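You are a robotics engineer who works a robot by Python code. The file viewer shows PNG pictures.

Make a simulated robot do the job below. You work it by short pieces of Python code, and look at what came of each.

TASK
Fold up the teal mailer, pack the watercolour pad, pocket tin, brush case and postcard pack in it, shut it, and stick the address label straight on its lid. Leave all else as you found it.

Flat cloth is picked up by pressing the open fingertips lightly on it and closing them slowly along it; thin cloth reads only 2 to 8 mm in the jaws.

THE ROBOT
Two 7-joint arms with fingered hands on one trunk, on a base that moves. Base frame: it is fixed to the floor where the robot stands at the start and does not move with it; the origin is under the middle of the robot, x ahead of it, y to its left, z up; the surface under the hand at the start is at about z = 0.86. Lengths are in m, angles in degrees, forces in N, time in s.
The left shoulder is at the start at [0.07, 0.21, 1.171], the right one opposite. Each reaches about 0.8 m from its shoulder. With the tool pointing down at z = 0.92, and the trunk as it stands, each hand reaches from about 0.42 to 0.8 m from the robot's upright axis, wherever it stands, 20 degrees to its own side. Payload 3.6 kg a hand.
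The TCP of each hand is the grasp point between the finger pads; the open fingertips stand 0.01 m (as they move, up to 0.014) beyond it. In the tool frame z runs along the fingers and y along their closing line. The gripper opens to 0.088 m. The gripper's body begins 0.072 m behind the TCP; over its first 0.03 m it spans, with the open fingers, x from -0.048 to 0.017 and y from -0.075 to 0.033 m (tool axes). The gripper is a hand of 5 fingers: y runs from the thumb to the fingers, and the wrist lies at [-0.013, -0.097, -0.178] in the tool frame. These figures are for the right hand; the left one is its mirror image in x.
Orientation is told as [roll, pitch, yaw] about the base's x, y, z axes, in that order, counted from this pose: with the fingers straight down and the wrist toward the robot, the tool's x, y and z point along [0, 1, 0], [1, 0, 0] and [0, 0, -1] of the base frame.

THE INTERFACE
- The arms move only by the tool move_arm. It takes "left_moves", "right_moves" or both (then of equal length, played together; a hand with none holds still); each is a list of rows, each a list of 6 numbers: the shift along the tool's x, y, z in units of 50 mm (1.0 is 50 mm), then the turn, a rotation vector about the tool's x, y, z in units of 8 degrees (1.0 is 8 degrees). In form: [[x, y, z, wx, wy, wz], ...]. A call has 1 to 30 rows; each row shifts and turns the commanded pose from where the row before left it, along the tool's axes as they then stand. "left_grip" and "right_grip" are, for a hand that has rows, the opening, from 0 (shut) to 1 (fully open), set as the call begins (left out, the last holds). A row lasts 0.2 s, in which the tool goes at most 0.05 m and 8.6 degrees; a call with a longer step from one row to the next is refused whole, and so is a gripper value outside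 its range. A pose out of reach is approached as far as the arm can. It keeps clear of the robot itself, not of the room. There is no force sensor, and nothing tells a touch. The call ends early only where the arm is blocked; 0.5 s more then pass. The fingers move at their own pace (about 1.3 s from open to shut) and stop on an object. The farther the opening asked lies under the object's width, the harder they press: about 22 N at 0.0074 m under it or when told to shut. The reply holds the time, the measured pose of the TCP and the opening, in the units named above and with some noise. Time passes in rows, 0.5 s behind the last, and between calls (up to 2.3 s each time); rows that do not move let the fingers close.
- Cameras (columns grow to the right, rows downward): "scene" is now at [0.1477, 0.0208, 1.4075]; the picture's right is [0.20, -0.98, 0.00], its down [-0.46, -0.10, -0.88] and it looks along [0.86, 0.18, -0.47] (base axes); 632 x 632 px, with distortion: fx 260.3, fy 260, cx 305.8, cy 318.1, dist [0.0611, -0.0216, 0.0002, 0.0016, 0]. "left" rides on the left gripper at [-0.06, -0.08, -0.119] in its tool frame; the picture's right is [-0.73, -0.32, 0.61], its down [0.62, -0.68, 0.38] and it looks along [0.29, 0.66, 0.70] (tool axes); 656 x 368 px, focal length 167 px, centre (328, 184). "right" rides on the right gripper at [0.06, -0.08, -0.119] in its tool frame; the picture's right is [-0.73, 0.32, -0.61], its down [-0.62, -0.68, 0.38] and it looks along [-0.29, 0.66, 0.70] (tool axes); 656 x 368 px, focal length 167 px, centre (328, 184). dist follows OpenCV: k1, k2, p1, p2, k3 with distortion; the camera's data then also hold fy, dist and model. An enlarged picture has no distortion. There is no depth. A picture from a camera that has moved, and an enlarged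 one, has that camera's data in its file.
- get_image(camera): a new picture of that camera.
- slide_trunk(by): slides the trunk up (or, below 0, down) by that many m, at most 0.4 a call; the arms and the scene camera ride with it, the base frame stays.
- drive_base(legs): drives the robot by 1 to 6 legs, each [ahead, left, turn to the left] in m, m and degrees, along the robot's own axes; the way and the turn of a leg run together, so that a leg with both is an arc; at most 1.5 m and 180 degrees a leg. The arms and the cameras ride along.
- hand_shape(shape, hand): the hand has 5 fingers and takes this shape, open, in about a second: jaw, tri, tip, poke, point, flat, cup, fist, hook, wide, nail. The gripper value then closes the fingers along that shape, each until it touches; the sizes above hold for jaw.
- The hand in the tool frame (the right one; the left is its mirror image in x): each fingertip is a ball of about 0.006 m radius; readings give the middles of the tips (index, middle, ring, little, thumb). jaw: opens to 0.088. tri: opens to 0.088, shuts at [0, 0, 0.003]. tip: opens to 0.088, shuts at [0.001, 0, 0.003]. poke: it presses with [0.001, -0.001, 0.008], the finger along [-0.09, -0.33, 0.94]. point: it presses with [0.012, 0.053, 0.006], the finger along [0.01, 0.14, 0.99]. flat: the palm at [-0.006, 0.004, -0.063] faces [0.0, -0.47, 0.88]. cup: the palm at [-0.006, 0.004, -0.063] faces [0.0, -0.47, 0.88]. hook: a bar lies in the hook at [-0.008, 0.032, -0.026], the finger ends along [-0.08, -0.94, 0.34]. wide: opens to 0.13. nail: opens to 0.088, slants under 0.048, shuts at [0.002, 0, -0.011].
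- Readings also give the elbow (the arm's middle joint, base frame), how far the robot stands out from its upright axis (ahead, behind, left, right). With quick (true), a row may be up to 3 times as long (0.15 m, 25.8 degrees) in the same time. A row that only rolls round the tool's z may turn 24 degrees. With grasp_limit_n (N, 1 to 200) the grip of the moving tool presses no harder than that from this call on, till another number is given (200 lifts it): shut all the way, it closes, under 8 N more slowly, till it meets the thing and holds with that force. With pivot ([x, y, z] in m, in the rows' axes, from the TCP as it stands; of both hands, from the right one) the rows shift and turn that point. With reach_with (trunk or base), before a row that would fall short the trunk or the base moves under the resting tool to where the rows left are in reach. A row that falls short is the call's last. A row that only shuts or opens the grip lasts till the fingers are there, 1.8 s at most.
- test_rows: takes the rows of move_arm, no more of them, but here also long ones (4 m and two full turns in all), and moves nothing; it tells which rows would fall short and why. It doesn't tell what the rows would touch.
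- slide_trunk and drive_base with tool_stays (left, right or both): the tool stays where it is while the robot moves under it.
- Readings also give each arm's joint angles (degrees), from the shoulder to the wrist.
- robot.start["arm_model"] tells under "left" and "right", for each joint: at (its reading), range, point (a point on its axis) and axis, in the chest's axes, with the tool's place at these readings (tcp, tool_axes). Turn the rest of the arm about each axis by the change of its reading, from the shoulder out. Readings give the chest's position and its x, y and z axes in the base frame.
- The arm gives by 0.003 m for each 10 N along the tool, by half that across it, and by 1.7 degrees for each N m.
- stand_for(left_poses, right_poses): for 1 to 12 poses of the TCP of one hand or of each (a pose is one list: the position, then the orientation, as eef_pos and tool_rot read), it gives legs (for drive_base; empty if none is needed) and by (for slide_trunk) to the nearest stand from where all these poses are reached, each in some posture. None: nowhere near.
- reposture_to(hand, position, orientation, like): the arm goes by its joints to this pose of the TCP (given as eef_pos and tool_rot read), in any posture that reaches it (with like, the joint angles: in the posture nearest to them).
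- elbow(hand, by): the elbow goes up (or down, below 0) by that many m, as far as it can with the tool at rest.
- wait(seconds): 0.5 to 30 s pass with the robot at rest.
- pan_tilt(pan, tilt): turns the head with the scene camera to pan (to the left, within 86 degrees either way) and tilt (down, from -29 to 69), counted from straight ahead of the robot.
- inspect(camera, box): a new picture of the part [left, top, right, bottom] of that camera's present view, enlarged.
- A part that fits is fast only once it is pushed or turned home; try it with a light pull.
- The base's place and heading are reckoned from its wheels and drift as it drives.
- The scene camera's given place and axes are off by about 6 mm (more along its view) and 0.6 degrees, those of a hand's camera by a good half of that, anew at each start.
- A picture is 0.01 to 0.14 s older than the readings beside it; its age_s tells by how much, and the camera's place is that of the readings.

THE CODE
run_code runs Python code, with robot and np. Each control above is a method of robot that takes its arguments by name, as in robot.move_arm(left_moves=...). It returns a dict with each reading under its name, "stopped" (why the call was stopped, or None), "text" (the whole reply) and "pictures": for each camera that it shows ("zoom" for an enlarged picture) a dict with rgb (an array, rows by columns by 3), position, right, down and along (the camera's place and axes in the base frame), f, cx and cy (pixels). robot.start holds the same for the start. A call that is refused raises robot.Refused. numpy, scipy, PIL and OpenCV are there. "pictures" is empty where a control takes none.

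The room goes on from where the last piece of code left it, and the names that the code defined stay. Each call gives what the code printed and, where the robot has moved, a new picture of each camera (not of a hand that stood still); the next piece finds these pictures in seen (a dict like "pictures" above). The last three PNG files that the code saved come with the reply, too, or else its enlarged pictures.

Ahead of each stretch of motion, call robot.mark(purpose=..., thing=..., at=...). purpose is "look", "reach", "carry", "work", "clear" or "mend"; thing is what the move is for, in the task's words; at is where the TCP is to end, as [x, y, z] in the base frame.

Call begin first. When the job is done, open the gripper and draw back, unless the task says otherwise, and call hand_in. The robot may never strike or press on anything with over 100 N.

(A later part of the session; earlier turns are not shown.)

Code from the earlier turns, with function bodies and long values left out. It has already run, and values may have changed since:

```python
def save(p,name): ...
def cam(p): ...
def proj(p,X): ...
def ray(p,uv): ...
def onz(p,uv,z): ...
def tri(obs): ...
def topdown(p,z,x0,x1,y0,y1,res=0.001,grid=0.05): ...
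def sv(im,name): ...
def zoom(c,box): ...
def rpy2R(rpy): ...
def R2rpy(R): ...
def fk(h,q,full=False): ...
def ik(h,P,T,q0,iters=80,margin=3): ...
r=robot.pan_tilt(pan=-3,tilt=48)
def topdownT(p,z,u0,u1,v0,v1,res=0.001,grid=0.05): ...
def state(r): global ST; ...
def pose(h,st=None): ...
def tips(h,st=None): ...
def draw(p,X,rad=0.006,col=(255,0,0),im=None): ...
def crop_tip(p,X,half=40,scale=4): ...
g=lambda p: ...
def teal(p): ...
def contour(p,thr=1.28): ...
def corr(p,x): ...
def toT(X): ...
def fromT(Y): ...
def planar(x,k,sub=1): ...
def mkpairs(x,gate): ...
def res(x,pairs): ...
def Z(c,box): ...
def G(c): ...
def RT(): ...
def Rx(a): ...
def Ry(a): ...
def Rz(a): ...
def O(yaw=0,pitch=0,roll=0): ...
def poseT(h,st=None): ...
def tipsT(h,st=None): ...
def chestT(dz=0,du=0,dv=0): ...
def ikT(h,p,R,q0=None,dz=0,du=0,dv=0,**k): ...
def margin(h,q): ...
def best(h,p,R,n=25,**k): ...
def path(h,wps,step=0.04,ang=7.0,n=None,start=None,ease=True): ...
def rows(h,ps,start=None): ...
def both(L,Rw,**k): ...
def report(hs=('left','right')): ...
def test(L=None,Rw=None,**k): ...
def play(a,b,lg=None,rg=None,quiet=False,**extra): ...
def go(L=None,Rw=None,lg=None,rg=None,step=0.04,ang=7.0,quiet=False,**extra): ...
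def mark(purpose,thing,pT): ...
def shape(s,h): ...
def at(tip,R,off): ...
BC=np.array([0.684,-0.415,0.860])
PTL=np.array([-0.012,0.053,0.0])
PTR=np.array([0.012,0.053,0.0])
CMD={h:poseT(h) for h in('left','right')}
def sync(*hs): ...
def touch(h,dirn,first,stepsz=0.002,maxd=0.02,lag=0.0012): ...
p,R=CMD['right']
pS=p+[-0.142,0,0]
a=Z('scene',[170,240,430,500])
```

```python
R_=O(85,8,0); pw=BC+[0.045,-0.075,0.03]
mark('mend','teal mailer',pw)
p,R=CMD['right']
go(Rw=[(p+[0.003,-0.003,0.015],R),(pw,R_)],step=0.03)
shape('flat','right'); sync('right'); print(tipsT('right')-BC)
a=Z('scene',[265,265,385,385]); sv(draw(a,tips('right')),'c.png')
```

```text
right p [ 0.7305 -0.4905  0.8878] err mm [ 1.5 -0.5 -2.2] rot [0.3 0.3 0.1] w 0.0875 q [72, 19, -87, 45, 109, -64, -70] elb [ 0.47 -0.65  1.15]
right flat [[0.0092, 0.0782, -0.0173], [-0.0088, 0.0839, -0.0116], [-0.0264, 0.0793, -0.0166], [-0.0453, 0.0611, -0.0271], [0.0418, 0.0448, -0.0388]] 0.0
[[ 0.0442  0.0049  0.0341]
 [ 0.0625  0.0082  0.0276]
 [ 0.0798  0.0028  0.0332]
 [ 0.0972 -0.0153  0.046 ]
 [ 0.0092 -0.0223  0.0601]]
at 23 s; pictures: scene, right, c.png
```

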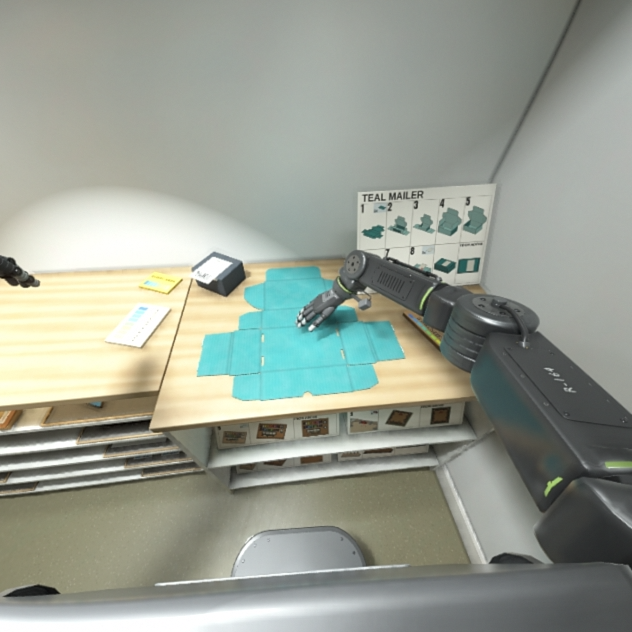

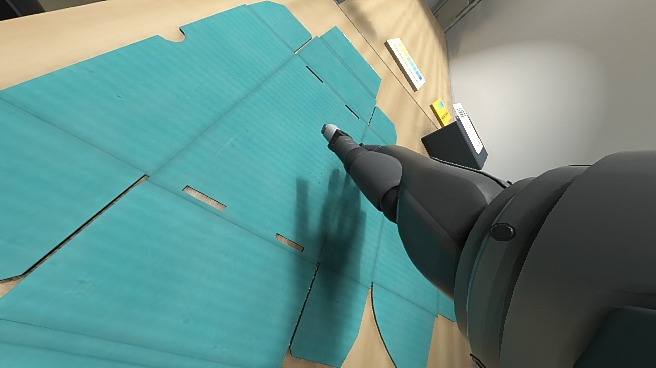

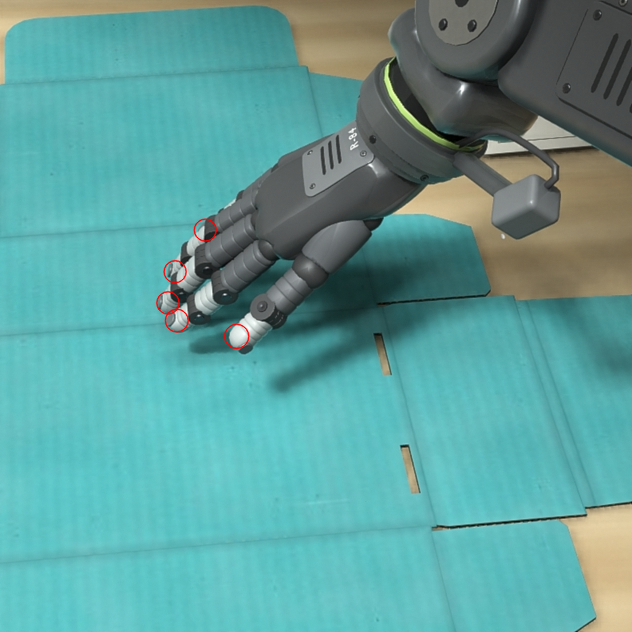

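```python
MIDF=np.array(ST['right_fingertips'][1])
R_=O(80,4,0)
w1=at(BC+[0.04,0,0.016],R_,MIDF); w2=at(BC+[0.04,0,0.0075],R_,MIDF)
mark('reach','teal mailer',w2[0])
go(Rw=[w1,w2+(0.01,)],step=0.02); sync('right')
touch('right',(0,0,-1),0.003,stepsz=0.0015,maxd=0.008,lag=0.0015)
p,R=CMD['right']; pS=p+[-0.142,0,0]
mark('work','teal mailer',pS)
go(Rw=[(p+[-0.04,0,0],R)],step=0.015)
a=Z('scene',[170,240,430,500]); sv(topdownT(a,0.8605,0.38,1.08,-0.75,-0.05,res=0.001),'a.png')
```

```text
right p [ 0.7014 -0.4968  0.8647] err mm [ 0.7 -0.1  2.9] rot [ 0.  -0.   0.1] w 0.0 q [70, 28, -90, 60, 110, -54, -63] elb [ 0.45 -0.7   1.14]
cmd 3.0 got 2.3 tips dz [0. 0. 0. 0. 0.] dy [0. 0. 0. 0. 0.] z [0.8742 0.8717 0.8768 0.8878 0.8982]
cmd 4.5 got 5.6 tips dz [0. 0. 0. 0. 0.] dy [0. 0. 0. 0. 0.] z [0.8709 0.8684 0.8735 0.8845 0.8949]
cmd 6.0 got 6.0 tips dz [0. 0. 0. 0. 0.] dy [0. 0. 0. 0. 0.] z [0.8705 0.868  0.8731 0.8841 0.8945]
cmd 7.5 got 6.9 tips dz [ 0.  -1.5  0.   0.   0. ] dy [0.  0.8 0.  0.  0. ] z [0.8699 0.8689 0.8726 0.8836 0.8936]
right p [ 0.6599 -0.4972  0.8556] err mm [-1.5 -0.4 -1.6] rot [ 0.3 -0.1 -0.2] w 0.0 q [68, 35, -92, 74, 104, -49, -55] elb [ 0.42 -0.74  1.14]
at 28 s; pictures: scene, right, a.png
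```

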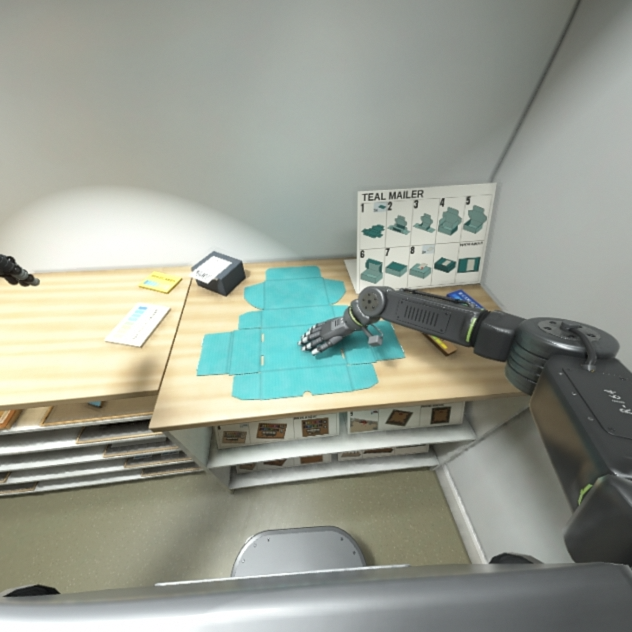

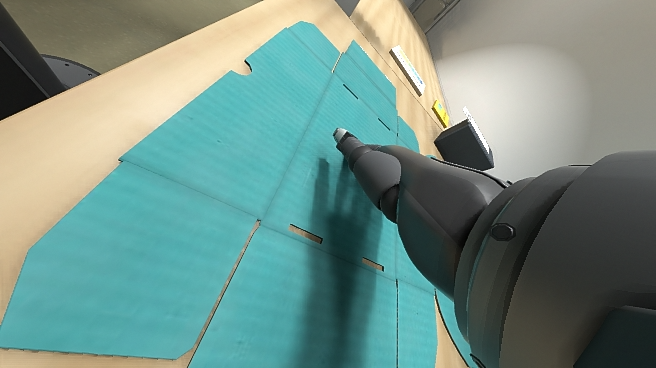

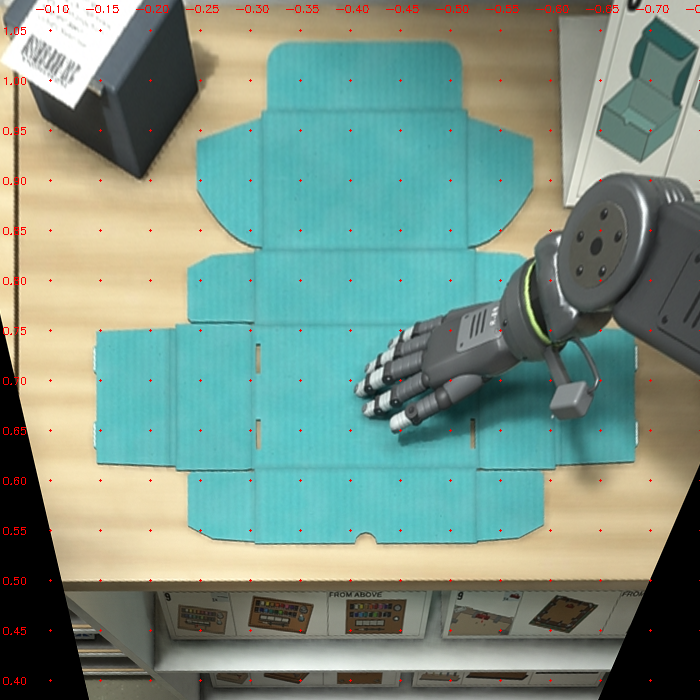

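```python
print(ST['right_fingertips']); print(tipsT('right')); print(r['text'] if False else '')
a=Z('scene',[285,315,345,375]); sv(draw(a,tips('right')),'a.png')
a=Z('left',[400,20,560,120]); sv(draw(a,tips('right')),'b.png')
```

```text
[[0.0091, 0.0789, -0.0177], [-0.0086, 0.0896, -0.0169], [-0.028, 0.0817, -0.0202], [-0.0468, 0.0627, -0.0299], [0.0341, 0.0469, -0.0391]]
[[ 0.6649 -0.417   0.8682]
 [ 0.6842 -0.4096  0.8667]
 [ 0.702  -0.4206  0.8705]
 [ 0.7173 -0.4419  0.8814]
 [ 0.635  -0.4427  0.8916]]
at 28 s; pictures: a.png, b.png
```

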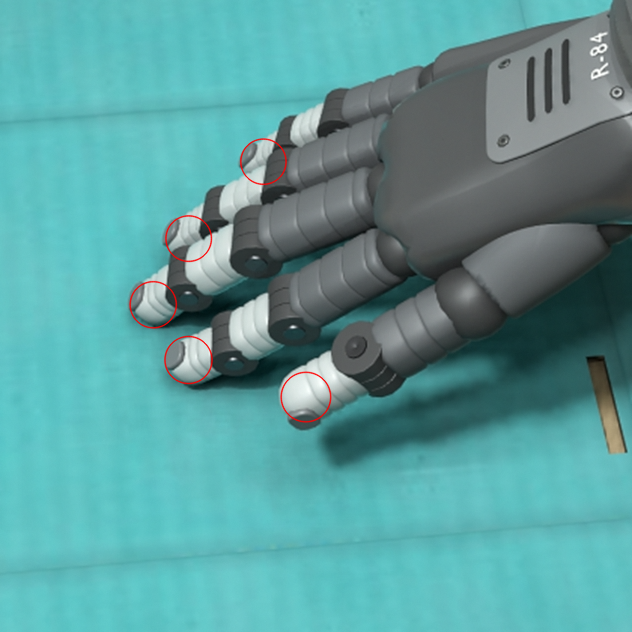

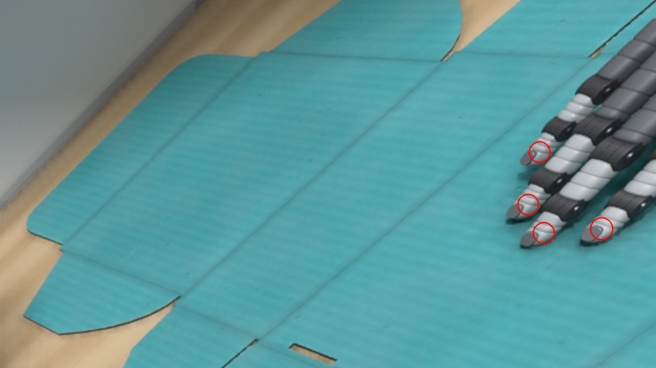

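```python
p,R=CMD['right']
mark('work','teal mailer',p+[-0.142,0,-0.007])
go(Rw=[(p+[0,0,-0.007],R)],step=0.006); print(ST['right_fingertips']); print(tipsT('right'))
p,R=CMD['right']
go(Rw=[(p+[-0.025,0,0],R)],step=0.01); print(ST['right_fingertips']); print(tipsT('right'))
a=Z('scene',[170,240,430,500]); sv(topdownT(a,0.8605,0.38,1.08,-0.75,-0.05,res=0.001),'a.png')
```

```text
right p [ 0.6599 -0.498   0.853 ] err mm [-1.5 -1.2  2.8] rot [ 1.3 -0.3 -0.4] w 0.0 q [67, 35, -91, 74, 105, -48, -57] elb [ 0.42 -0.73  1.14]
[[0.0099, 0.0801, -0.0185], [-0.0087, 0.0907, -0.0188], [-0.028, 0.0817, -0.0202], [-0.0468, 0.0627, -0.0299], [0.0341, 0.0469, -0.0391]]
[[ 0.6646 -0.4166  0.8677]
 [ 0.6848 -0.4095  0.8675]
 [ 0.7022 -0.4218  0.8694]
 [ 0.7173 -0.4434  0.88  ]
 [ 0.635  -0.444   0.8898]]
right p [ 0.6367 -0.4962  0.8529] err mm [0.4 0.7 2.7] rot [ 1.  -0.4 -0.8] w 0.0807 q [68, 38, -94, 81, 102, -45, -52] elb [ 0.42 -0.75  1.14]
[[0.0105, 0.0807, -0.0221], [-0.01, 0.0906, -0.0193], [-0.028, 0.0817, -0.0202], [-0.0468, 0.0627, -0.0299], [0.0341, 0.0469, -0.0391]]
[[ 0.6415 -0.4139  0.8709]
 [ 0.6635 -0.4081  0.8676]
 [ 0.6795 -0.4202  0.869 ]
 [ 0.6945 -0.4418  0.8798]
 [ 0.6121 -0.4418  0.8895]]
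at 30 s; pictures: scene, right, a.png
```

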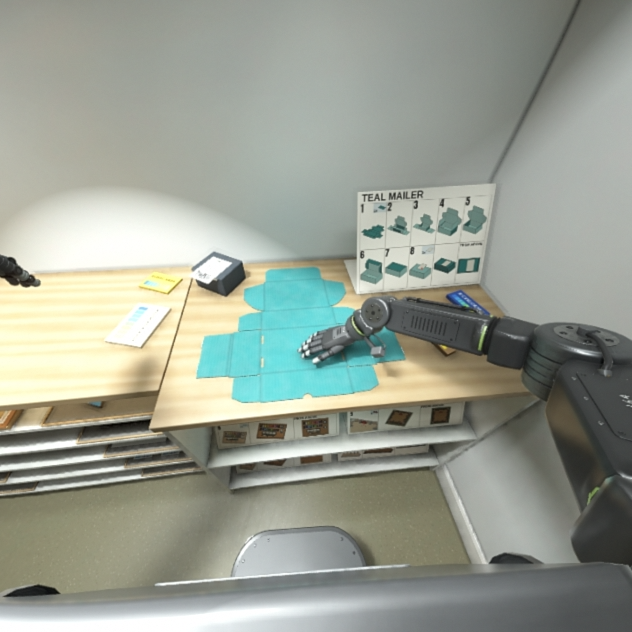

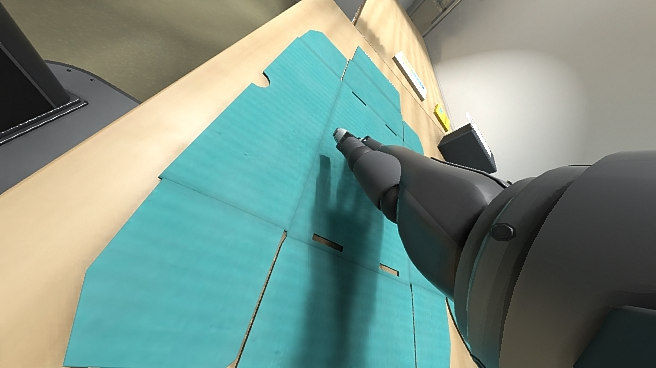

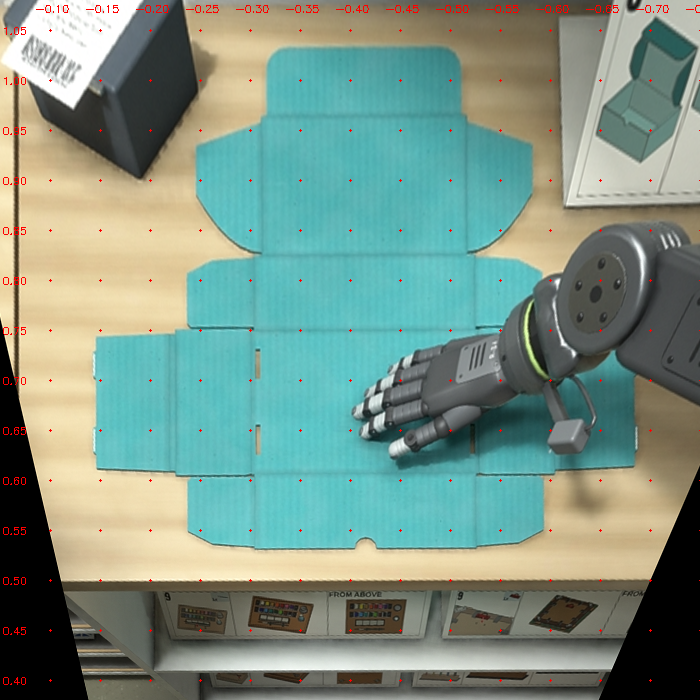

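```python
BC=np.array([0.679,-0.415,0.860]); ZT=0.859
THL=np.array([0.0003,-0.0497,0.0014])
for yaw in (-10,-25,-40):
  for tip,pit in(((0.505,-0.365,0.92),-45),((0.515,-0.365,0.866),-45),((0.64,-0.365,0.91),-25)):
    p,R=at(tip,O(yaw,pit),THL); o=best('left',p,R,n=14)
    o=[t for t in o if 0<t[1][0]<120 and t[1][2]<0 and abs(t[1][6])<120]
    print(yaw,pit,tip,[(round(m),q.round().astype(int).tolist(),el.round(2).tolist()) for m,q,el in o[:2]])
```

```text
-10 -45 (0.505, -0.365, 0.92) [(18, [2, 21, -59, 126, -57, -63, 64], [0.24, -0.06, 0.95]), (14, [7, 23, -63, 126, -56, -67, 67], [0.26, -0.05, 0.95])]
-10 -45 (0.515, -0.365, 0.866) [(6, [21, 28, -81, 116, -56, -75, 86], [0.32, -0.04, 0.98]), (5, [24, 28, -83, 116, -55, -76, 88], [0.33, -0.04, 0.98])]
-10 -25 (0.64, -0.365, 0.91) [(12, [86, 20, -122, 104, 8, -69, 115], [0.5, -0.09, 1.21]), (11, [78, 23, -112, 104, 5, -70, 106], [0.49, -0.07, 1.17])]
-25 -45 (0.505, -0.365, 0.92) [(15, [9, 32, -62, 129, -45, -52, 66], [0.27, -0.01, 0.97]), (15, [6, 30, -58, 129, -45, -49, 63], [0.25, -0.02, 0.97])]
-25 -45 (0.515, -0.365, 0.866) [(15, [37, 36, -95, 118, -51, -66, 96], [0.37, -0.0, 1.03]), (8, [47, 34, -106, 118, -48, -73, 102], [0.4, -0.01, 1.05])]
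-25 -25 (0.64, -0.365, 0.91) [(27, [25, 17, -44, 104, 1, -54, 32], [0.35, -0.09, 0.98]), (15, [10, -8, -19, 104, 0, -55, -5], [0.28, -0.2, 0.95])]
-40 -45 (0.505, -0.365, 0.92) [(15, [57, 42, -108, 129, 136, 58, -80], [0.41, 0.03, 1.1]), (15, [69, 38, -121, 129, 136, 65, -71], [0.45, 0.01, 1.13])]
-40 -45 (0.515, -0.365, 0.866) [(14, [68, 33, -128, 118, -50, -67, 119], [0.45, -0.02, 1.12])]
-40 -25 (0.64, -0.365, 0.91) [(29, [19, 9, -29, 102, 22, -52, -5], [0.33, -0.12, 0.96])]
at 30 s; pictures: none, as the robot has not moved
```

```python
sync('left')
RL=O(-20,-42)
wl=[at((0.47,-0.33,0.96),RL,THL),at((0.512,-0.365,0.885),RL,THL)]
p,R=CMD['right']; R_=O(80,-6,0)
wr=[(p+[0,0,0.022],R),at(BC+[0.045,-0.01,0.02],R_,MIDF),at(BC+[0.045,-0.01,0.008],R_,MIDF)+(0.01,)]
test(L=wl,Rw=wr)
print(test(L=wl+[at((0.53,-0.365,0.865),RL,THL),at((0.64,-0.365,0.91),O(-20,-20),THL)]).keys())
def simq(h,ps,q=None,**k):
    q=np.array(ST[h+'_joint angles']) if q is None else q
    for i,(p,R) in enumerate(ps):
        q,e,el=ikT(h,p,R,q0=q,**k)
        if i%3==0 or i==len(ps)-1 or e>1e-3: print(i,q.round().astype(int),round(e,3),el.round(2))
    return q
simq('left',path('left',wl))
```

```text
TEST 14 rows: left hand would fall short: row 4, 5, 6, 7, 8, 9, 10, 11, 12 (row 4: joint 4 at its end (1 is at the shoulder); short by 0.028 m and 3.0 degrees; another posture of the arm reaches the last pose; with reach_with the robot looks for a place from which the rows are in reach)
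left fingertips at the last pose, as now bent (base frame): [[0.691, -0.118, 0.95], [0.691, -0.104, 0.95], [0.688, -0.09, 0.953], [0.675, -0.078, 0.963], [0.616, -0.119, 0.885]]
right fingertips at the last pose, as now bent (base frame): [[0.818, -0.093, 0.876], [0.835, -0.078, 0.875], [0.854, -0.082, 0.875], [0.877, -0.097, 0.883], [0.804, -0.133, 0.89]]
TEST 18 rows: left hand would fall short: row 4, 5, 6, 7, 8, 9, 10, 11, 12 (row 4: joint 4 at its end (1 is at the shoulder); short by 0.028 m and 3.0 degrees; another posture of the arm reaches the last pose; with reach_with the robot looks for a place from which the rows are in reach)
left fingertips at the last pose, as now bent (base frame): [[0.826, -0.063, 0.943], [0.826, -0.049, 0.943], [0.824, -0.035, 0.946], [0.816, -0.023, 0.96], [0.733, -0.066, 0.91]]
dict_keys(['stopped', 'text', 'left hand would fall short', 'left fingertips at the last pose, as now bent (base frame)', 'pictures'])
0 [-40  86  63 127  81 -78  34] 0.0 [0.23 0.16 1.24]
2 [-63  88  77 135  74 -66  43] 0.023 [0.24 0.16 1.24]
3 [-63  92  72 135  72 -60  46] 0.044 [0.26 0.15 1.25]
4 [-63  96  66 135  67 -53  50] 0.063 [0.28 0.15 1.26]
5 [-63 102  59 135  57 -46  59] 0.079 [0.3  0.14 1.27]
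6 [-63 110  50 135  37 -38  77] 0.091 [0.34 0.12 1.28]
7 [-62 127  29 135 -16 -44 128] 0.097 [0.4  0.08 1.31]
8 [-62 141  20 135 -31 -57 147] 0.095 [0.44 0.02 1.33]
9 [-62 141  22 135 -33 -53 146] 0.102 [0.44 0.02 1.33]
10 [-62 141  23 135 -35 -50 146] 0.118 [0.44 0.02 1.34]
11 [-62 141  25 135 -30 -48 143] 0.124 [0.44 0.02 1.34]
12 [-62 141  25 135 -26 -47 141] 0.138 [0.44 0.02 1.34]
13 [-62 141  25 135 -25 -46 140] 0.149 [0.44 0.02 1.34]
at 30 s; pictures: scene
```

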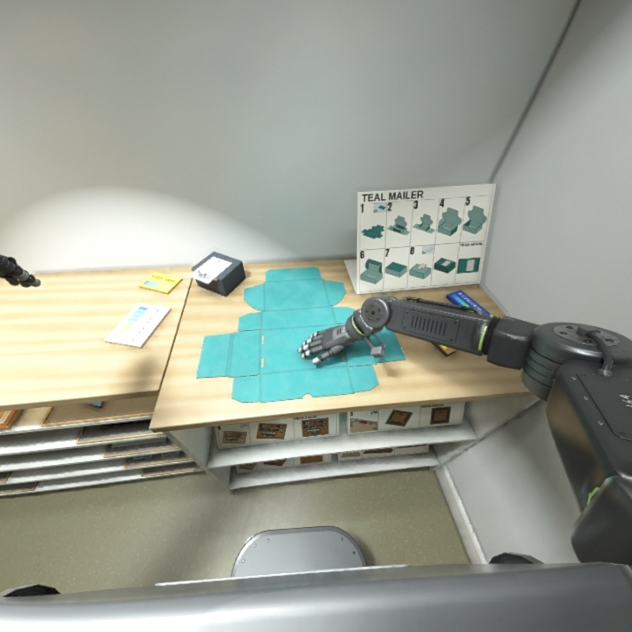

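```python
p,R=at((0.50,-0.345,0.93),RL,THL)
qg,e,el=ikT('left',p,R,q0=[20,30,-72,122,-45,-58,70],margin=12); print(qg,e,el)
q0=np.array(ST['left_joint angles']); c,C=chestT()
for t in np.linspace(0,1,9):
    P_,T_,pts,_=fk('left',q0+(qg-q0)*t,True); print(round(t,2),(C@P_+c).round(3),'wrist',(C@pts[5]+c).round(2),'elbow',(C@pts[3]+c).round(2))
```

```text
[ 24.3485  33.0393 -80.5474 122.     -54.6169 -68.0283  84.8881] 0.04331862523366593 [ 0.3277 -0.0129  0.9946]
0.0 [0.561 0.004 1.178] wrist [0.46 0.02 1.36] elbow [0.23 0.16 1.24]
0.12 [0.572 0.051 1.11 ] wrist [0.47 0.04 1.29] elbow [0.22 0.15 1.2 ]
0.25 [0.576 0.071 1.04 ] wrist [0.48 0.04 1.22] elbow [0.21 0.15 1.16]
0.38 [0.581 0.06  0.975] wrist [0.48 0.01 1.15] elbow [0.22 0.13 1.12]
0.5 [0.591 0.016 0.923] wrist [ 0.48 -0.04  1.08] elbow [0.23 0.11 1.08]
0.62 [ 0.603 -0.058  0.891] wrist [ 0.47 -0.1   1.04] elbow [0.25 0.09 1.05]
0.75 [ 0.608 -0.154  0.884] wrist [ 0.45 -0.18  1.01] elbow [0.27 0.05 1.02]
0.88 [ 0.595 -0.265  0.902] wrist [ 0.41 -0.25  0.99] elbow [0.3  0.02 1.  ]
1.0 [ 0.551 -0.374  0.937] wrist [ 0.37 -0.3   0.98] elbow [ 0.33 -0.01  0.99]
at 30 s; pictures: none, as the robot has not moved
```

```python
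pA,RA=np.array([0.585,-0.29,1.01]),O(-25,-28)
qg,e,el=ikT('left',pA,RA,q0=[20,30,-60,122,-20,-50,50],margin=8); print(qg,e,el)
for t in np.linspace(0,1,9):
    P_,T_,pts,_=fk('left',q0+(qg-q0)*t,True); print(round(t,2),(C@P_+c).round(3),'thumb',(C@(P_+T_@THL)+c).round(3),'wrist',(C@pts[5]+c).round(2),'elbow',(C@pts[3]+c).round(2))
simq('left',path('left',[at((0.51,-0.365,0.90),RL,THL),at((0.515,-0.365,0.866),RL,THL),at((0.64,-0.365,0.91),O(-20,-20),THL)],start=(pA,RA)),q=qg)
```

```text
[ 102.2695   44.3932 -132.8408  122.       -5.8709  -39.7419  114.3017] 0.06827445221486067 [0.4462 0.0376 1.2717]
0.0 [0.561 0.004 1.178] thumb [0.511 0.006 1.177] wrist [0.46 0.02 1.36] elbow [0.23 0.16 1.24]
0.12 [0.584 0.016 1.135] thumb [0.535 0.009 1.131] wrist [0.48 0.03 1.31] elbow [0.23 0.15 1.21]
0.25 [ 0.612 -0.003  1.092] thumb [ 0.565 -0.016  1.087] wrist [0.49 0.02 1.26] elbow [0.24 0.15 1.17]
0.38 [ 0.643 -0.054  1.06 ] thumb [ 0.596 -0.068  1.053] wrist [ 0.51 -0.02  1.21] elbow [0.27 0.13 1.15]
0.5 [ 0.667 -0.128  1.042] thumb [ 0.62  -0.139  1.032] wrist [ 0.53 -0.08  1.18] elbow [0.31 0.12 1.13]
0.62 [ 0.676 -0.21   1.035] thumb [ 0.629 -0.215  1.02 ] wrist [ 0.53 -0.14  1.16] elbow [0.36 0.1  1.14]
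0.75 [ 0.668 -0.279  1.027] thumb [ 0.622 -0.276  1.008] wrist [ 0.53 -0.19  1.14] elbow [0.4  0.07 1.17]
0.88 [ 0.651 -0.313  1.01 ] thumb [ 0.608 -0.301  0.987] wrist [ 0.52 -0.21  1.12] elbow [0.43 0.05 1.21]
1.0 [ 0.64  -0.298  0.986] thumb [ 0.602 -0.275  0.964] wrist [ 0.51 -0.19  1.11] elbow [0.45 0.04 1.27]
0 [  98   42 -132  138  -10  -69  113] 0.0 [0.45 0.03 1.25]
3 [ 40  34 -95 124 -42 -76  90] 0.0 [ 0.38 -0.01  1.03]
6 [ 51  32 -88 113 -14 -65  84] 0.0 [ 0.42 -0.02  1.07]
8 [ 60  29 -86 103   7 -60  75] 0.0 [ 0.46 -0.04  1.1 ]
at 30 s; pictures: none, as the robot has not moved
```

```python
pA,RA=np.array([0.60,-0.31,0.975]),O(-22,-28)
for s in ([20,30,-60,122,-20,-50,50],[45,35,-85,122,-20,-60,70]):
  qg,e,el=ikT('left',pA,RA,q0=s,margin=5); print(qg,e,el)
  for t in np.linspace(0.5,1,6):
    P_,T_,pts,_=fk('left',q0+(qg-q0)*t,True); print(round(t,2),(C@P_+c).round(3),'thumb',(C@(P_+T_@THL)+c).round(3),'wrist',(C@pts[5]+c).round(2),'elbow',(C@pts[3]+c).round(2))
```

```text
[ 22.9551  39.679  -51.2123 131.0726  -3.366  -62.5699  51.6512] 1.6127701921461466e-06 [0.327  0.0224 1.0175]
0.5 [ 0.593 -0.016  0.995] thumb [ 0.544 -0.021  0.989] wrist [ 0.48 -0.02  1.16] elbow [0.23 0.12 1.1 ]
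0.6 [ 0.603 -0.059  0.972] thumb [ 0.554 -0.061  0.964] wrist [ 0.48 -0.05  1.13] elbow [0.24 0.11 1.08]
0.7 [ 0.611 -0.112  0.958] thumb [ 0.562 -0.111  0.947] wrist [ 0.48 -0.09  1.11] elbow [0.26 0.09 1.06]
0.8 [ 0.615 -0.174  0.955] thumb [ 0.568 -0.168  0.939] wrist [ 0.48 -0.14  1.1 ] elbow [0.28 0.07 1.04]
0.9 [ 0.612 -0.241  0.961] thumb [ 0.568 -0.23   0.941] wrist [ 0.47 -0.19  1.09] elbow [0.3  0.05 1.03]
1.0 [ 0.6   -0.31   0.975] thumb [ 0.56  -0.294  0.95 ] wrist [ 0.45 -0.24  1.09] elbow [0.33 0.02 1.02]
[ 46.9654  48.0431 -77.939  131.0631  -5.4212 -64.1068  73.9588] 1.2413041426452204e-06 [0.3834 0.0504 1.0912]
0.5 [ 0.608 -0.039  1.006] thumb [ 0.56  -0.047  0.999] wrist [ 0.49 -0.04  1.17] elbow [0.26 0.13 1.12]
0.6 [ 0.619 -0.085  0.987] thumb [ 0.57  -0.09   0.978] wrist [ 0.49 -0.08  1.15] elbow [0.28 0.12 1.1 ]
0.7 [ 0.625 -0.139  0.976] thumb [ 0.577 -0.14   0.963] wrist [ 0.49 -0.12  1.13] elbow [0.3  0.1  1.09]
0.8 [ 0.626 -0.197  0.972] thumb [ 0.579 -0.193  0.956] wrist [ 0.48 -0.16  1.11] elbow [0.33 0.08 1.09]
0.9 [ 0.618 -0.256  0.973] thumb [ 0.573 -0.246  0.952] wrist [ 0.47 -0.2   1.1 ] elbow [0.36 0.07 1.09]
1.0 [ 0.6   -0.31   0.975] thumb [ 0.56  -0.294  0.95 ] wrist [ 0.45 -0.24  1.09] elbow [0.38 0.05 1.09]
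at 30 s; pictures: none, as the robot has not moved
```

```python
def repost(h,p,R,like):
    Rb=RT()@R
    r=robot.reposture_to(hand=h,position=[float(v) for v in RT()@p],orientation=[float(v) for v in R2rpy(Rb)],like=[float(v) for v in like]); state(r)
    CMD[h]=(np.array(p,float),R); print(r['stopped']); report([h])
wl=[at((0.515,-0.365,0.91),RL,THL),at((0.512,-0.365,0.878),RL,THL)+(0.02,)]
mark('reach','front wall of the mailer',wl[-1][0])
repost('left',pA,RA,[35,43,-64,131,-4,-63,62])
p,R=CMD['right']; R_=O(80,-6,0)
wr=[(p+[0,0,0.022],R),at(BC+[0.045,-0.01,0.02],R_,MIDF),at(BC+[0.045,-0.01,0.004],R_,MIDF)+(0.01,)]
t=test(L=wl,Rw=wr)
if 'every row' in t['text']:
    go(L=wl,Rw=wr); print(tipsT('right')); print(tipsT('left'))
```

```text
None
left p [ 0.6009 -0.3096  0.974 ] err mm [ 0.9  0.4 -1. ] rot [0.2 0.2 0.1] w 0.0879 q [31, 44, -60, 131, -4, -64, 60] elb [0.35 0.04 1.04]
TEST 5 rows: every row is in reach
left fingertips at the last pose, as now bent (base frame): [[0.692, -0.117, 0.944], [0.692, -0.103, 0.943], [0.689, -0.089, 0.946], [0.676, -0.077, 0.956], [0.617, -0.118, 0.878]]
right fingertips at the last pose, as now bent (base frame): [[0.818, -0.093, 0.872], [0.834, -0.078, 0.869], [0.854, -0.082, 0.871], [0.877, -0.097, 0.879], [0.803, -0.133, 0.886]]
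left p [ 0.5477 -0.3781  0.9124] err mm [ 2.  -0.5  0.1] rot [-0.   0.2  0. ] w 0.0879 q [14, 31, -69, 122, -49, -58, 75] elb [ 0.29 -0.02  0.98]
right p [ 0.7018 -0.5057  0.8411] err mm [ 0.7 -1.3 -2.6] rot [ 0.3 -0.2 -0. ] w 0.0807 q [62, 29, -81, 54, 117, -53, -78] elb [ 0.43 -0.71  1.11]
[[ 0.7049 -0.4273  0.8719]
 [ 0.7258 -0.4221  0.8685]
 [ 0.743  -0.4328  0.8702]
 [ 0.7581 -0.4557  0.8778]
 [ 0.6755 -0.4581  0.8851]]
[[ 0.5815 -0.3957  0.9434]
 [ 0.5868 -0.3828  0.9435]
 [ 0.5903 -0.3696  0.9453]
 [ 0.5843 -0.3523  0.9562]
 [ 0.5139 -0.3655  0.8782]]
at 36 s; pictures: scene, right, left
```

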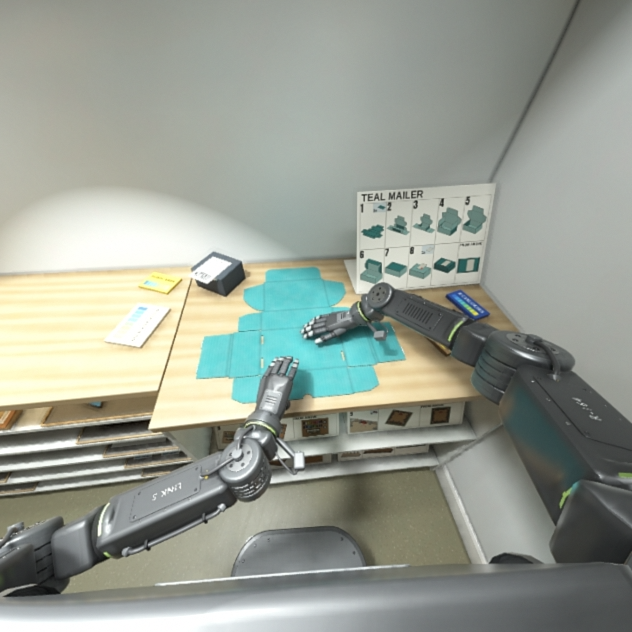

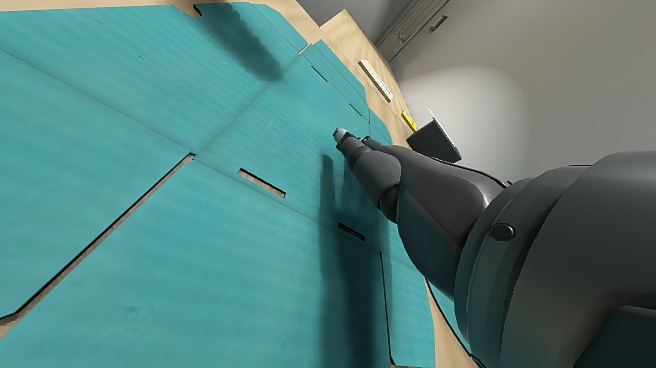

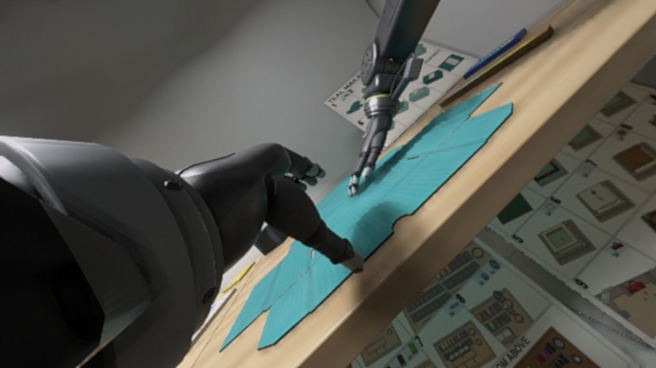

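```python
a=Z('left',[300,215,420,300]); sv(draw(a,tips('left'),im=g(a).copy()),'a.png')
a=Z('left',[330,150,410,215]); sv(draw(a,tips('right'),im=g(a).copy()),'b.png'); print(ST['right_fingertips'])
a=Z('left',[200,290,320,365]); save(a,'c.png')
```

```text
[[0.0105, 0.0807, -0.0221], [-0.0092, 0.089, -0.0177], [-0.028, 0.0817, -0.0202], [-0.0468, 0.0627, -0.0299], [0.0341, 0.0469, -0.0391]]
at 36 s; pictures: a.png, b.png, c.png
```

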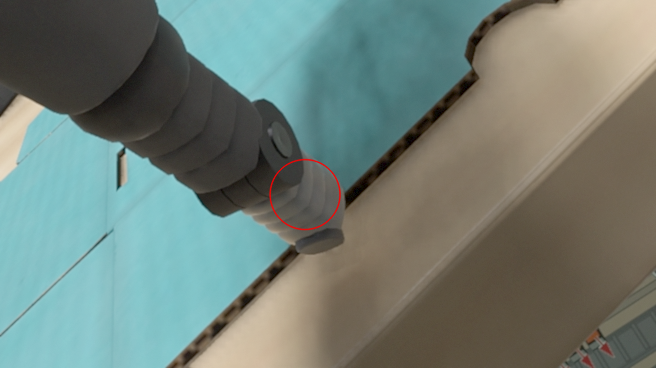

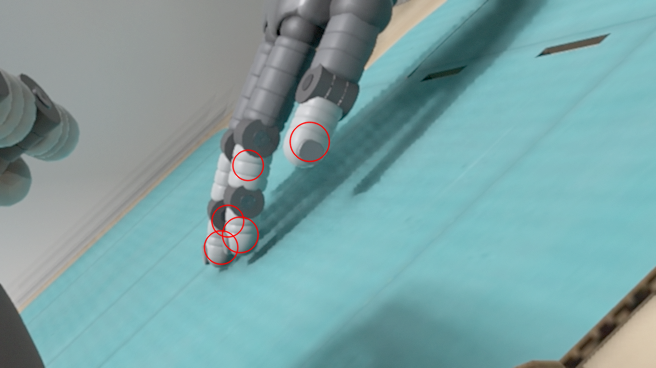

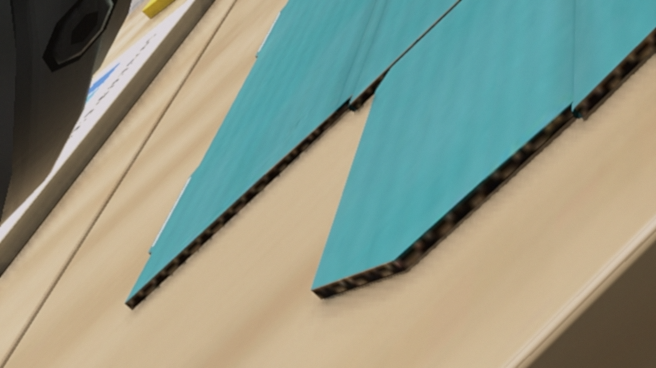

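```python
p,R=CMD['right']; sync('left'); pl,Rl=CMD['left']
mark('reach','front wall of the mailer',pl+[0,0,-0.01])
go(L=[(pl+[0,0,-0.005],Rl)],Rw=[(p+[0,0,-0.005],R)],step=0.006); print(tipsT('right')[:3]); print(tipsT('left')[4])
touch('left',(0,0,-1),0.003,stepsz=0.002,maxd=0.011,lag=0.0016)
a=Z('left',[300,215,420,300]); sv(draw(a,tips('left'),im=g(a).copy()),'a.png')
```

```text
left p [ 0.5449 -0.3773  0.9064] err mm [-2.8  0.8 -1. ] rot [ 0.1 -0.   0.1] w 0.0879 q [14, 32, -70, 121, -50, -58, 77] elb [ 0.29 -0.02  0.97]
right p [ 0.6997 -0.5032  0.8403] err mm [-1.3  1.2  1.6] rot [ 0.6 -0.3 -0.1] w 0.0807 q [61, 28, -81, 54, 118, -53, -79] elb [ 0.43 -0.7   1.11]
[[ 0.7029 -0.425   0.8715]
 [ 0.724  -0.4189  0.869 ]
 [ 0.7411 -0.4305  0.8699]]
[ 0.511  -0.3647  0.8722]
cmd 3.0 got 2.1 tips dz [0. 0. 0. 0. 0.] dy [0. 0. 0. 0. 0.] z [0.9353 0.9354 0.9372 0.9481 0.8701]
cmd 5.0 got 4.3 tips dz [0. 0. 0. 0. 0.] dy [0. 0. 0. 0. 0.] z [0.9331 0.9332 0.935  0.9459 0.8679]
cmd 7.0 got 4.3 tips dz [0.  0.  0.  0.  0.5] dy [0. 0. 0. 0. 1.] z [0.933  0.9331 0.9349 0.946  0.8683]
at 39 s; pictures: scene, right, left, a.png
```

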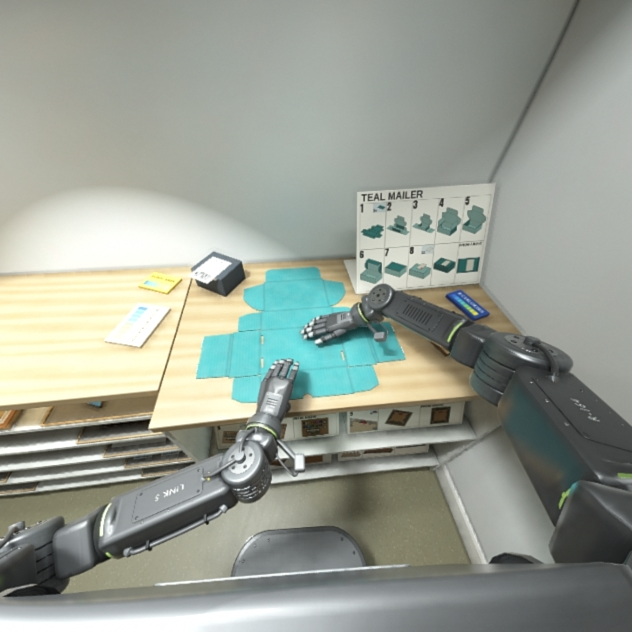

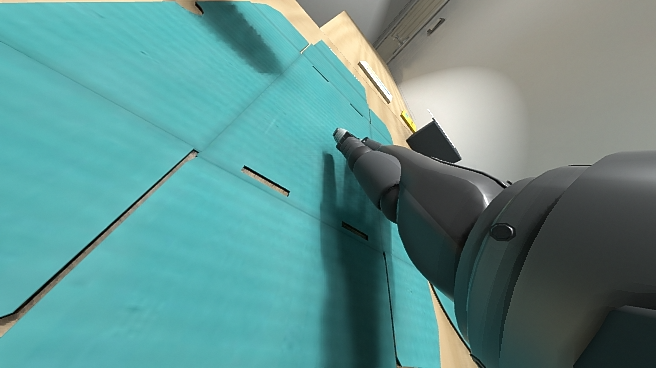

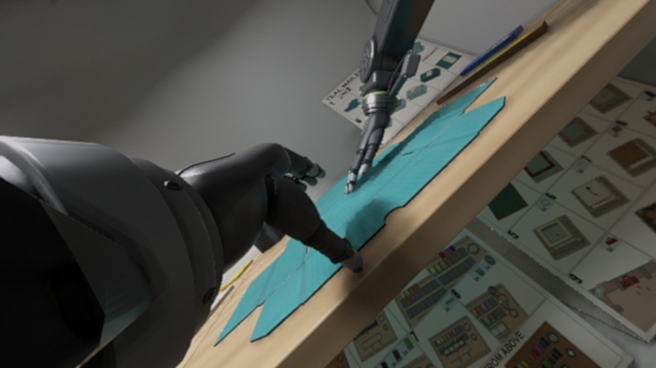

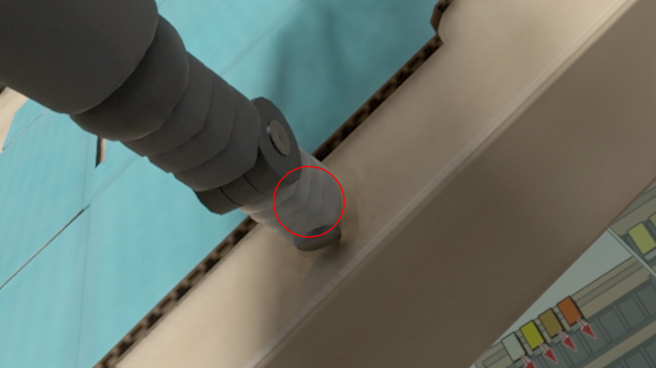

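```python
pl,Rl=CMD['left']
mark('work','front wall of the mailer',pl+[0.022,0,0])
go(L=[(pl+[0.022,0,0.0005],Rl)],step=0.004); print(tipsT('left')[4])
a=Z('left',[300,215,420,300]); sv(draw(a,tips('left'),im=g(a).copy()),'a.png')
a=Z('scene',[170,240,430,500]); sv(topdownT(a,0.8605,0.38,1.08,-0.75,-0.05,res=0.001),'b.png')
```

```text
left p [ 0.5663 -0.3784  0.9014] err mm [-3.5 -0.4  0.5] rot [0.1 0.4 0. ] w 0.0859 q [16, 30, -68, 118, -47, -56, 77] elb [ 0.3  -0.02  0.98]
[ 0.5292 -0.3662  0.8667]
at 41 s; pictures: scene, left, a.png, b.png
```

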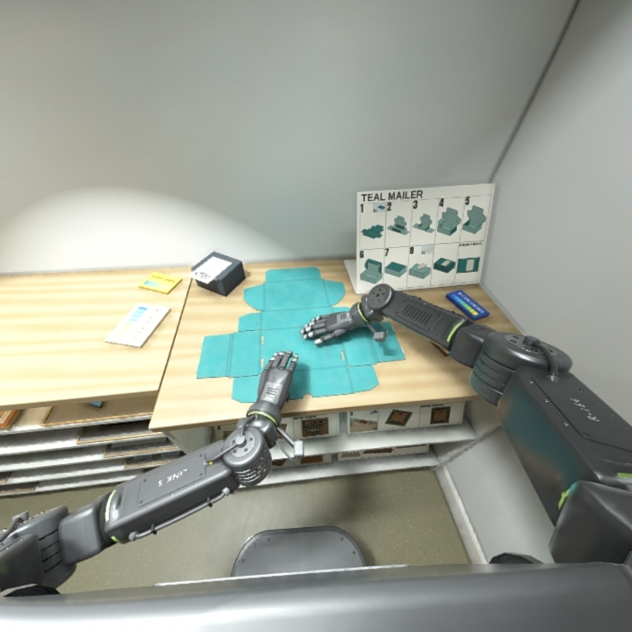

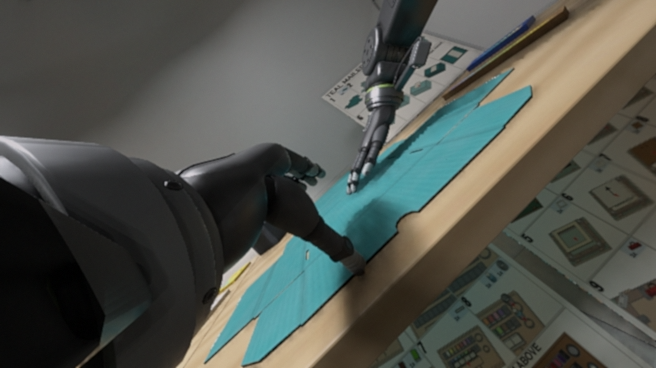

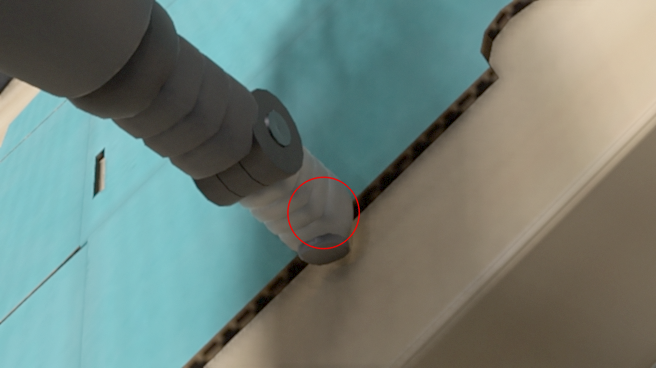

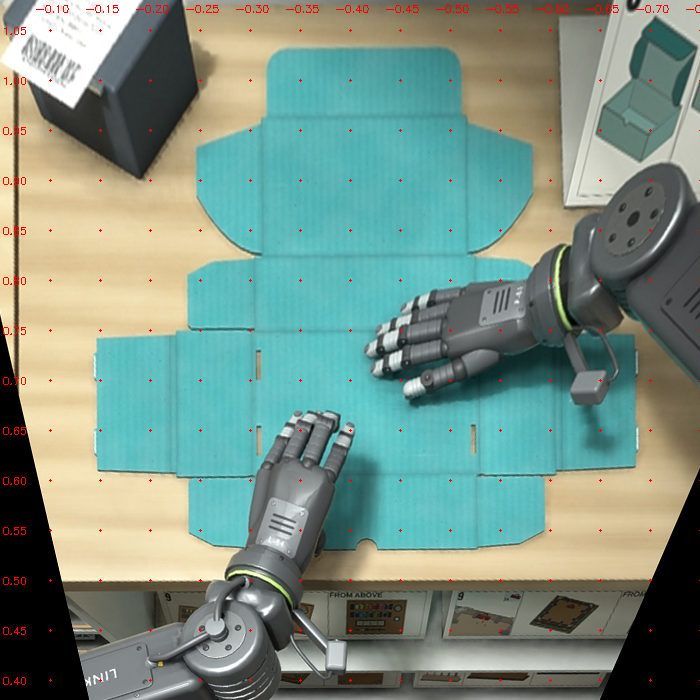

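```python
pl,Rl=CMD['left']
mark('work','front wall of the mailer',pl+[0.001,0,0.009])
go(L=[(pl+[0.0005,0,0.009],Rl)],step=0.002); print(tipsT('left')[4],ST['left_fingertips'][4])
a=Z('left',[300,215,420,300]); sv(draw(a,tips('left'),im=g(a).copy()),'a.png')
```

```text
left p [ 0.5689 -0.3775  0.9102] err mm [-1.3  0.6  0.3] rot [-0.1  0.  -0.1] w 0.082 q [16, 31, -68, 119, -46, -56, 76] elb [ 0.3  -0.02  0.98]
[ 0.534  -0.3668  0.8758] [-0.0019, -0.0501, 0.0013]
at 43 s; pictures: scene, left, a.png
```

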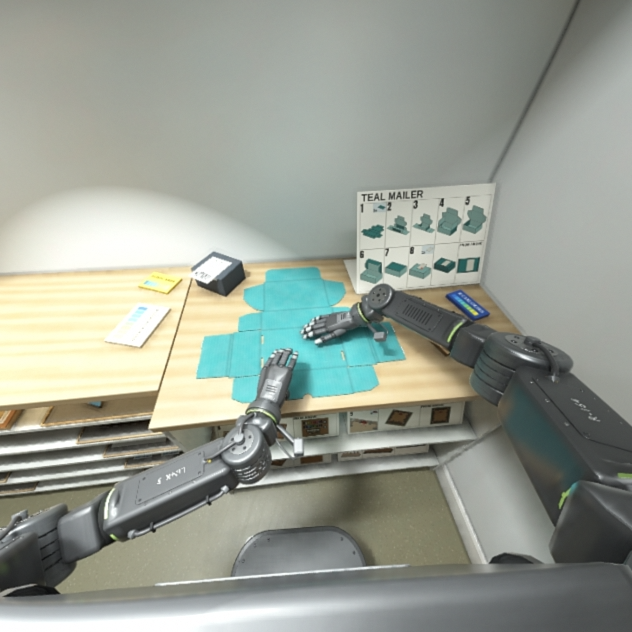

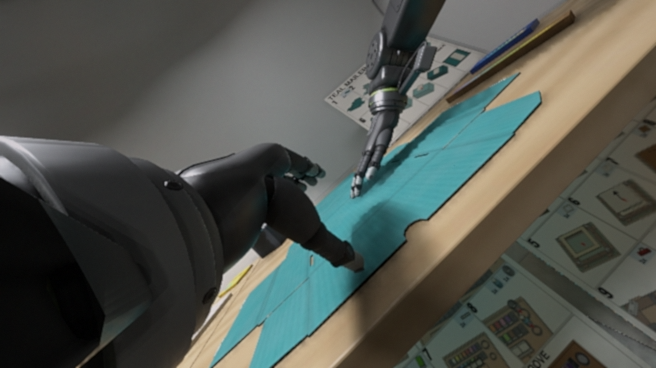

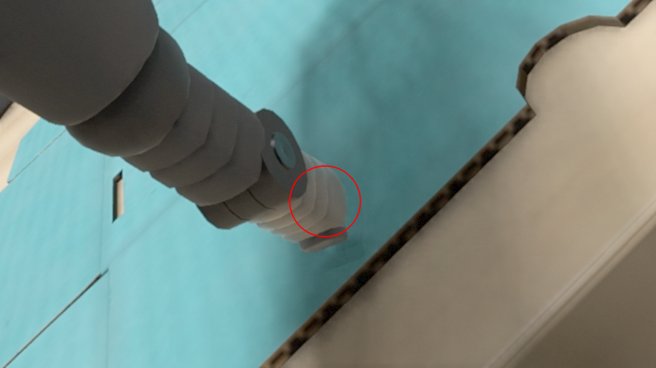

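```python
sync('left')
RLp,RRp=O(-15,12),O(20,12)
tl=BC+[0.08,0.228,0.045]; tr=BC+[0.08,-0.228,0.045]
pl,Rl=CMD['left']; p,R=CMD['right']
wl=[(pl+[0,0.01,0.03],Rl),at(tl,RLp,PTL)]; wr=[(p+[0,-0.005,0.035],R),at(tr,RRp,PTR)]
t=test(L=wl+[at(tl+[0,0,-0.037],RLp,PTL),at(tl+[-0.15,0,-0.037],RLp,PTL)],Rw=wr+[at(tr+[0,0,-0.037],RRp,PTR),at(tr+[-0.15,0,-0.037],RRp,PTR)])
if 'every row' in t['text']:
    mark('reach','teal mailer',wl[-1][0])
    go(L=wl,Rw=wr); shape('point','left'); shape('point','right'); print(tipsT('left')[0],tipsT('right')[0])
```

```text
TEST 16 rows: every row is in reach
left fingertips at the last pose, as now bent (base frame): [[0.625, 0.09, 0.867], [0.624, 0.104, 0.866], [0.622, 0.118, 0.869], [0.621, 0.131, 0.885], [0.529, 0.078, 0.888]]
right fingertips at the last pose, as now bent (base frame): [[0.844, -0.309, 0.881], [0.863, -0.318, 0.875], [0.872, -0.336, 0.88], [0.872, -0.36, 0.894], [0.807, -0.313, 0.906]]
left p [ 0.7104 -0.1613  0.9171] err mm [-1.6  0.7  1.1] rot [-0.1 -0.1  0.1] w 0.0819 q [54, 44, -61, 89, 54, -70, 27] elb [0.41 0.03 1.11]
right p [ 0.7133 -0.6725  0.9159] err mm [-1.1 -0.5 -0.1] rot [-0.  -0.2 -0.4] w 0.0807 q [82, 48, -102, 75, 87, -46, 6] elb [ 0.4  -0.79  1.21]
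left point [[-0.011, 0.051, 0.0027], [0.0074, -0.0058, -0.0456], [0.0216, -0.0091, -0.0491], [0.0325, -0.0088, -0.0502], [-0.0163, 0.0281, -0.0229]] 0.0001
right point [[0.0118, 0.0562, -0.0014], [-0.0082, -0.0062, -0.0444], [-0.0209, -0.0084, -0.0467], [-0.0322, -0.0089, -0.0505], [0.0158, 0.0283, -0.0226]] 0.0
[ 0.7535 -0.1841  0.9043] [ 0.7618 -0.6427  0.9059]
at 48 s; pictures: scene, right, left
```

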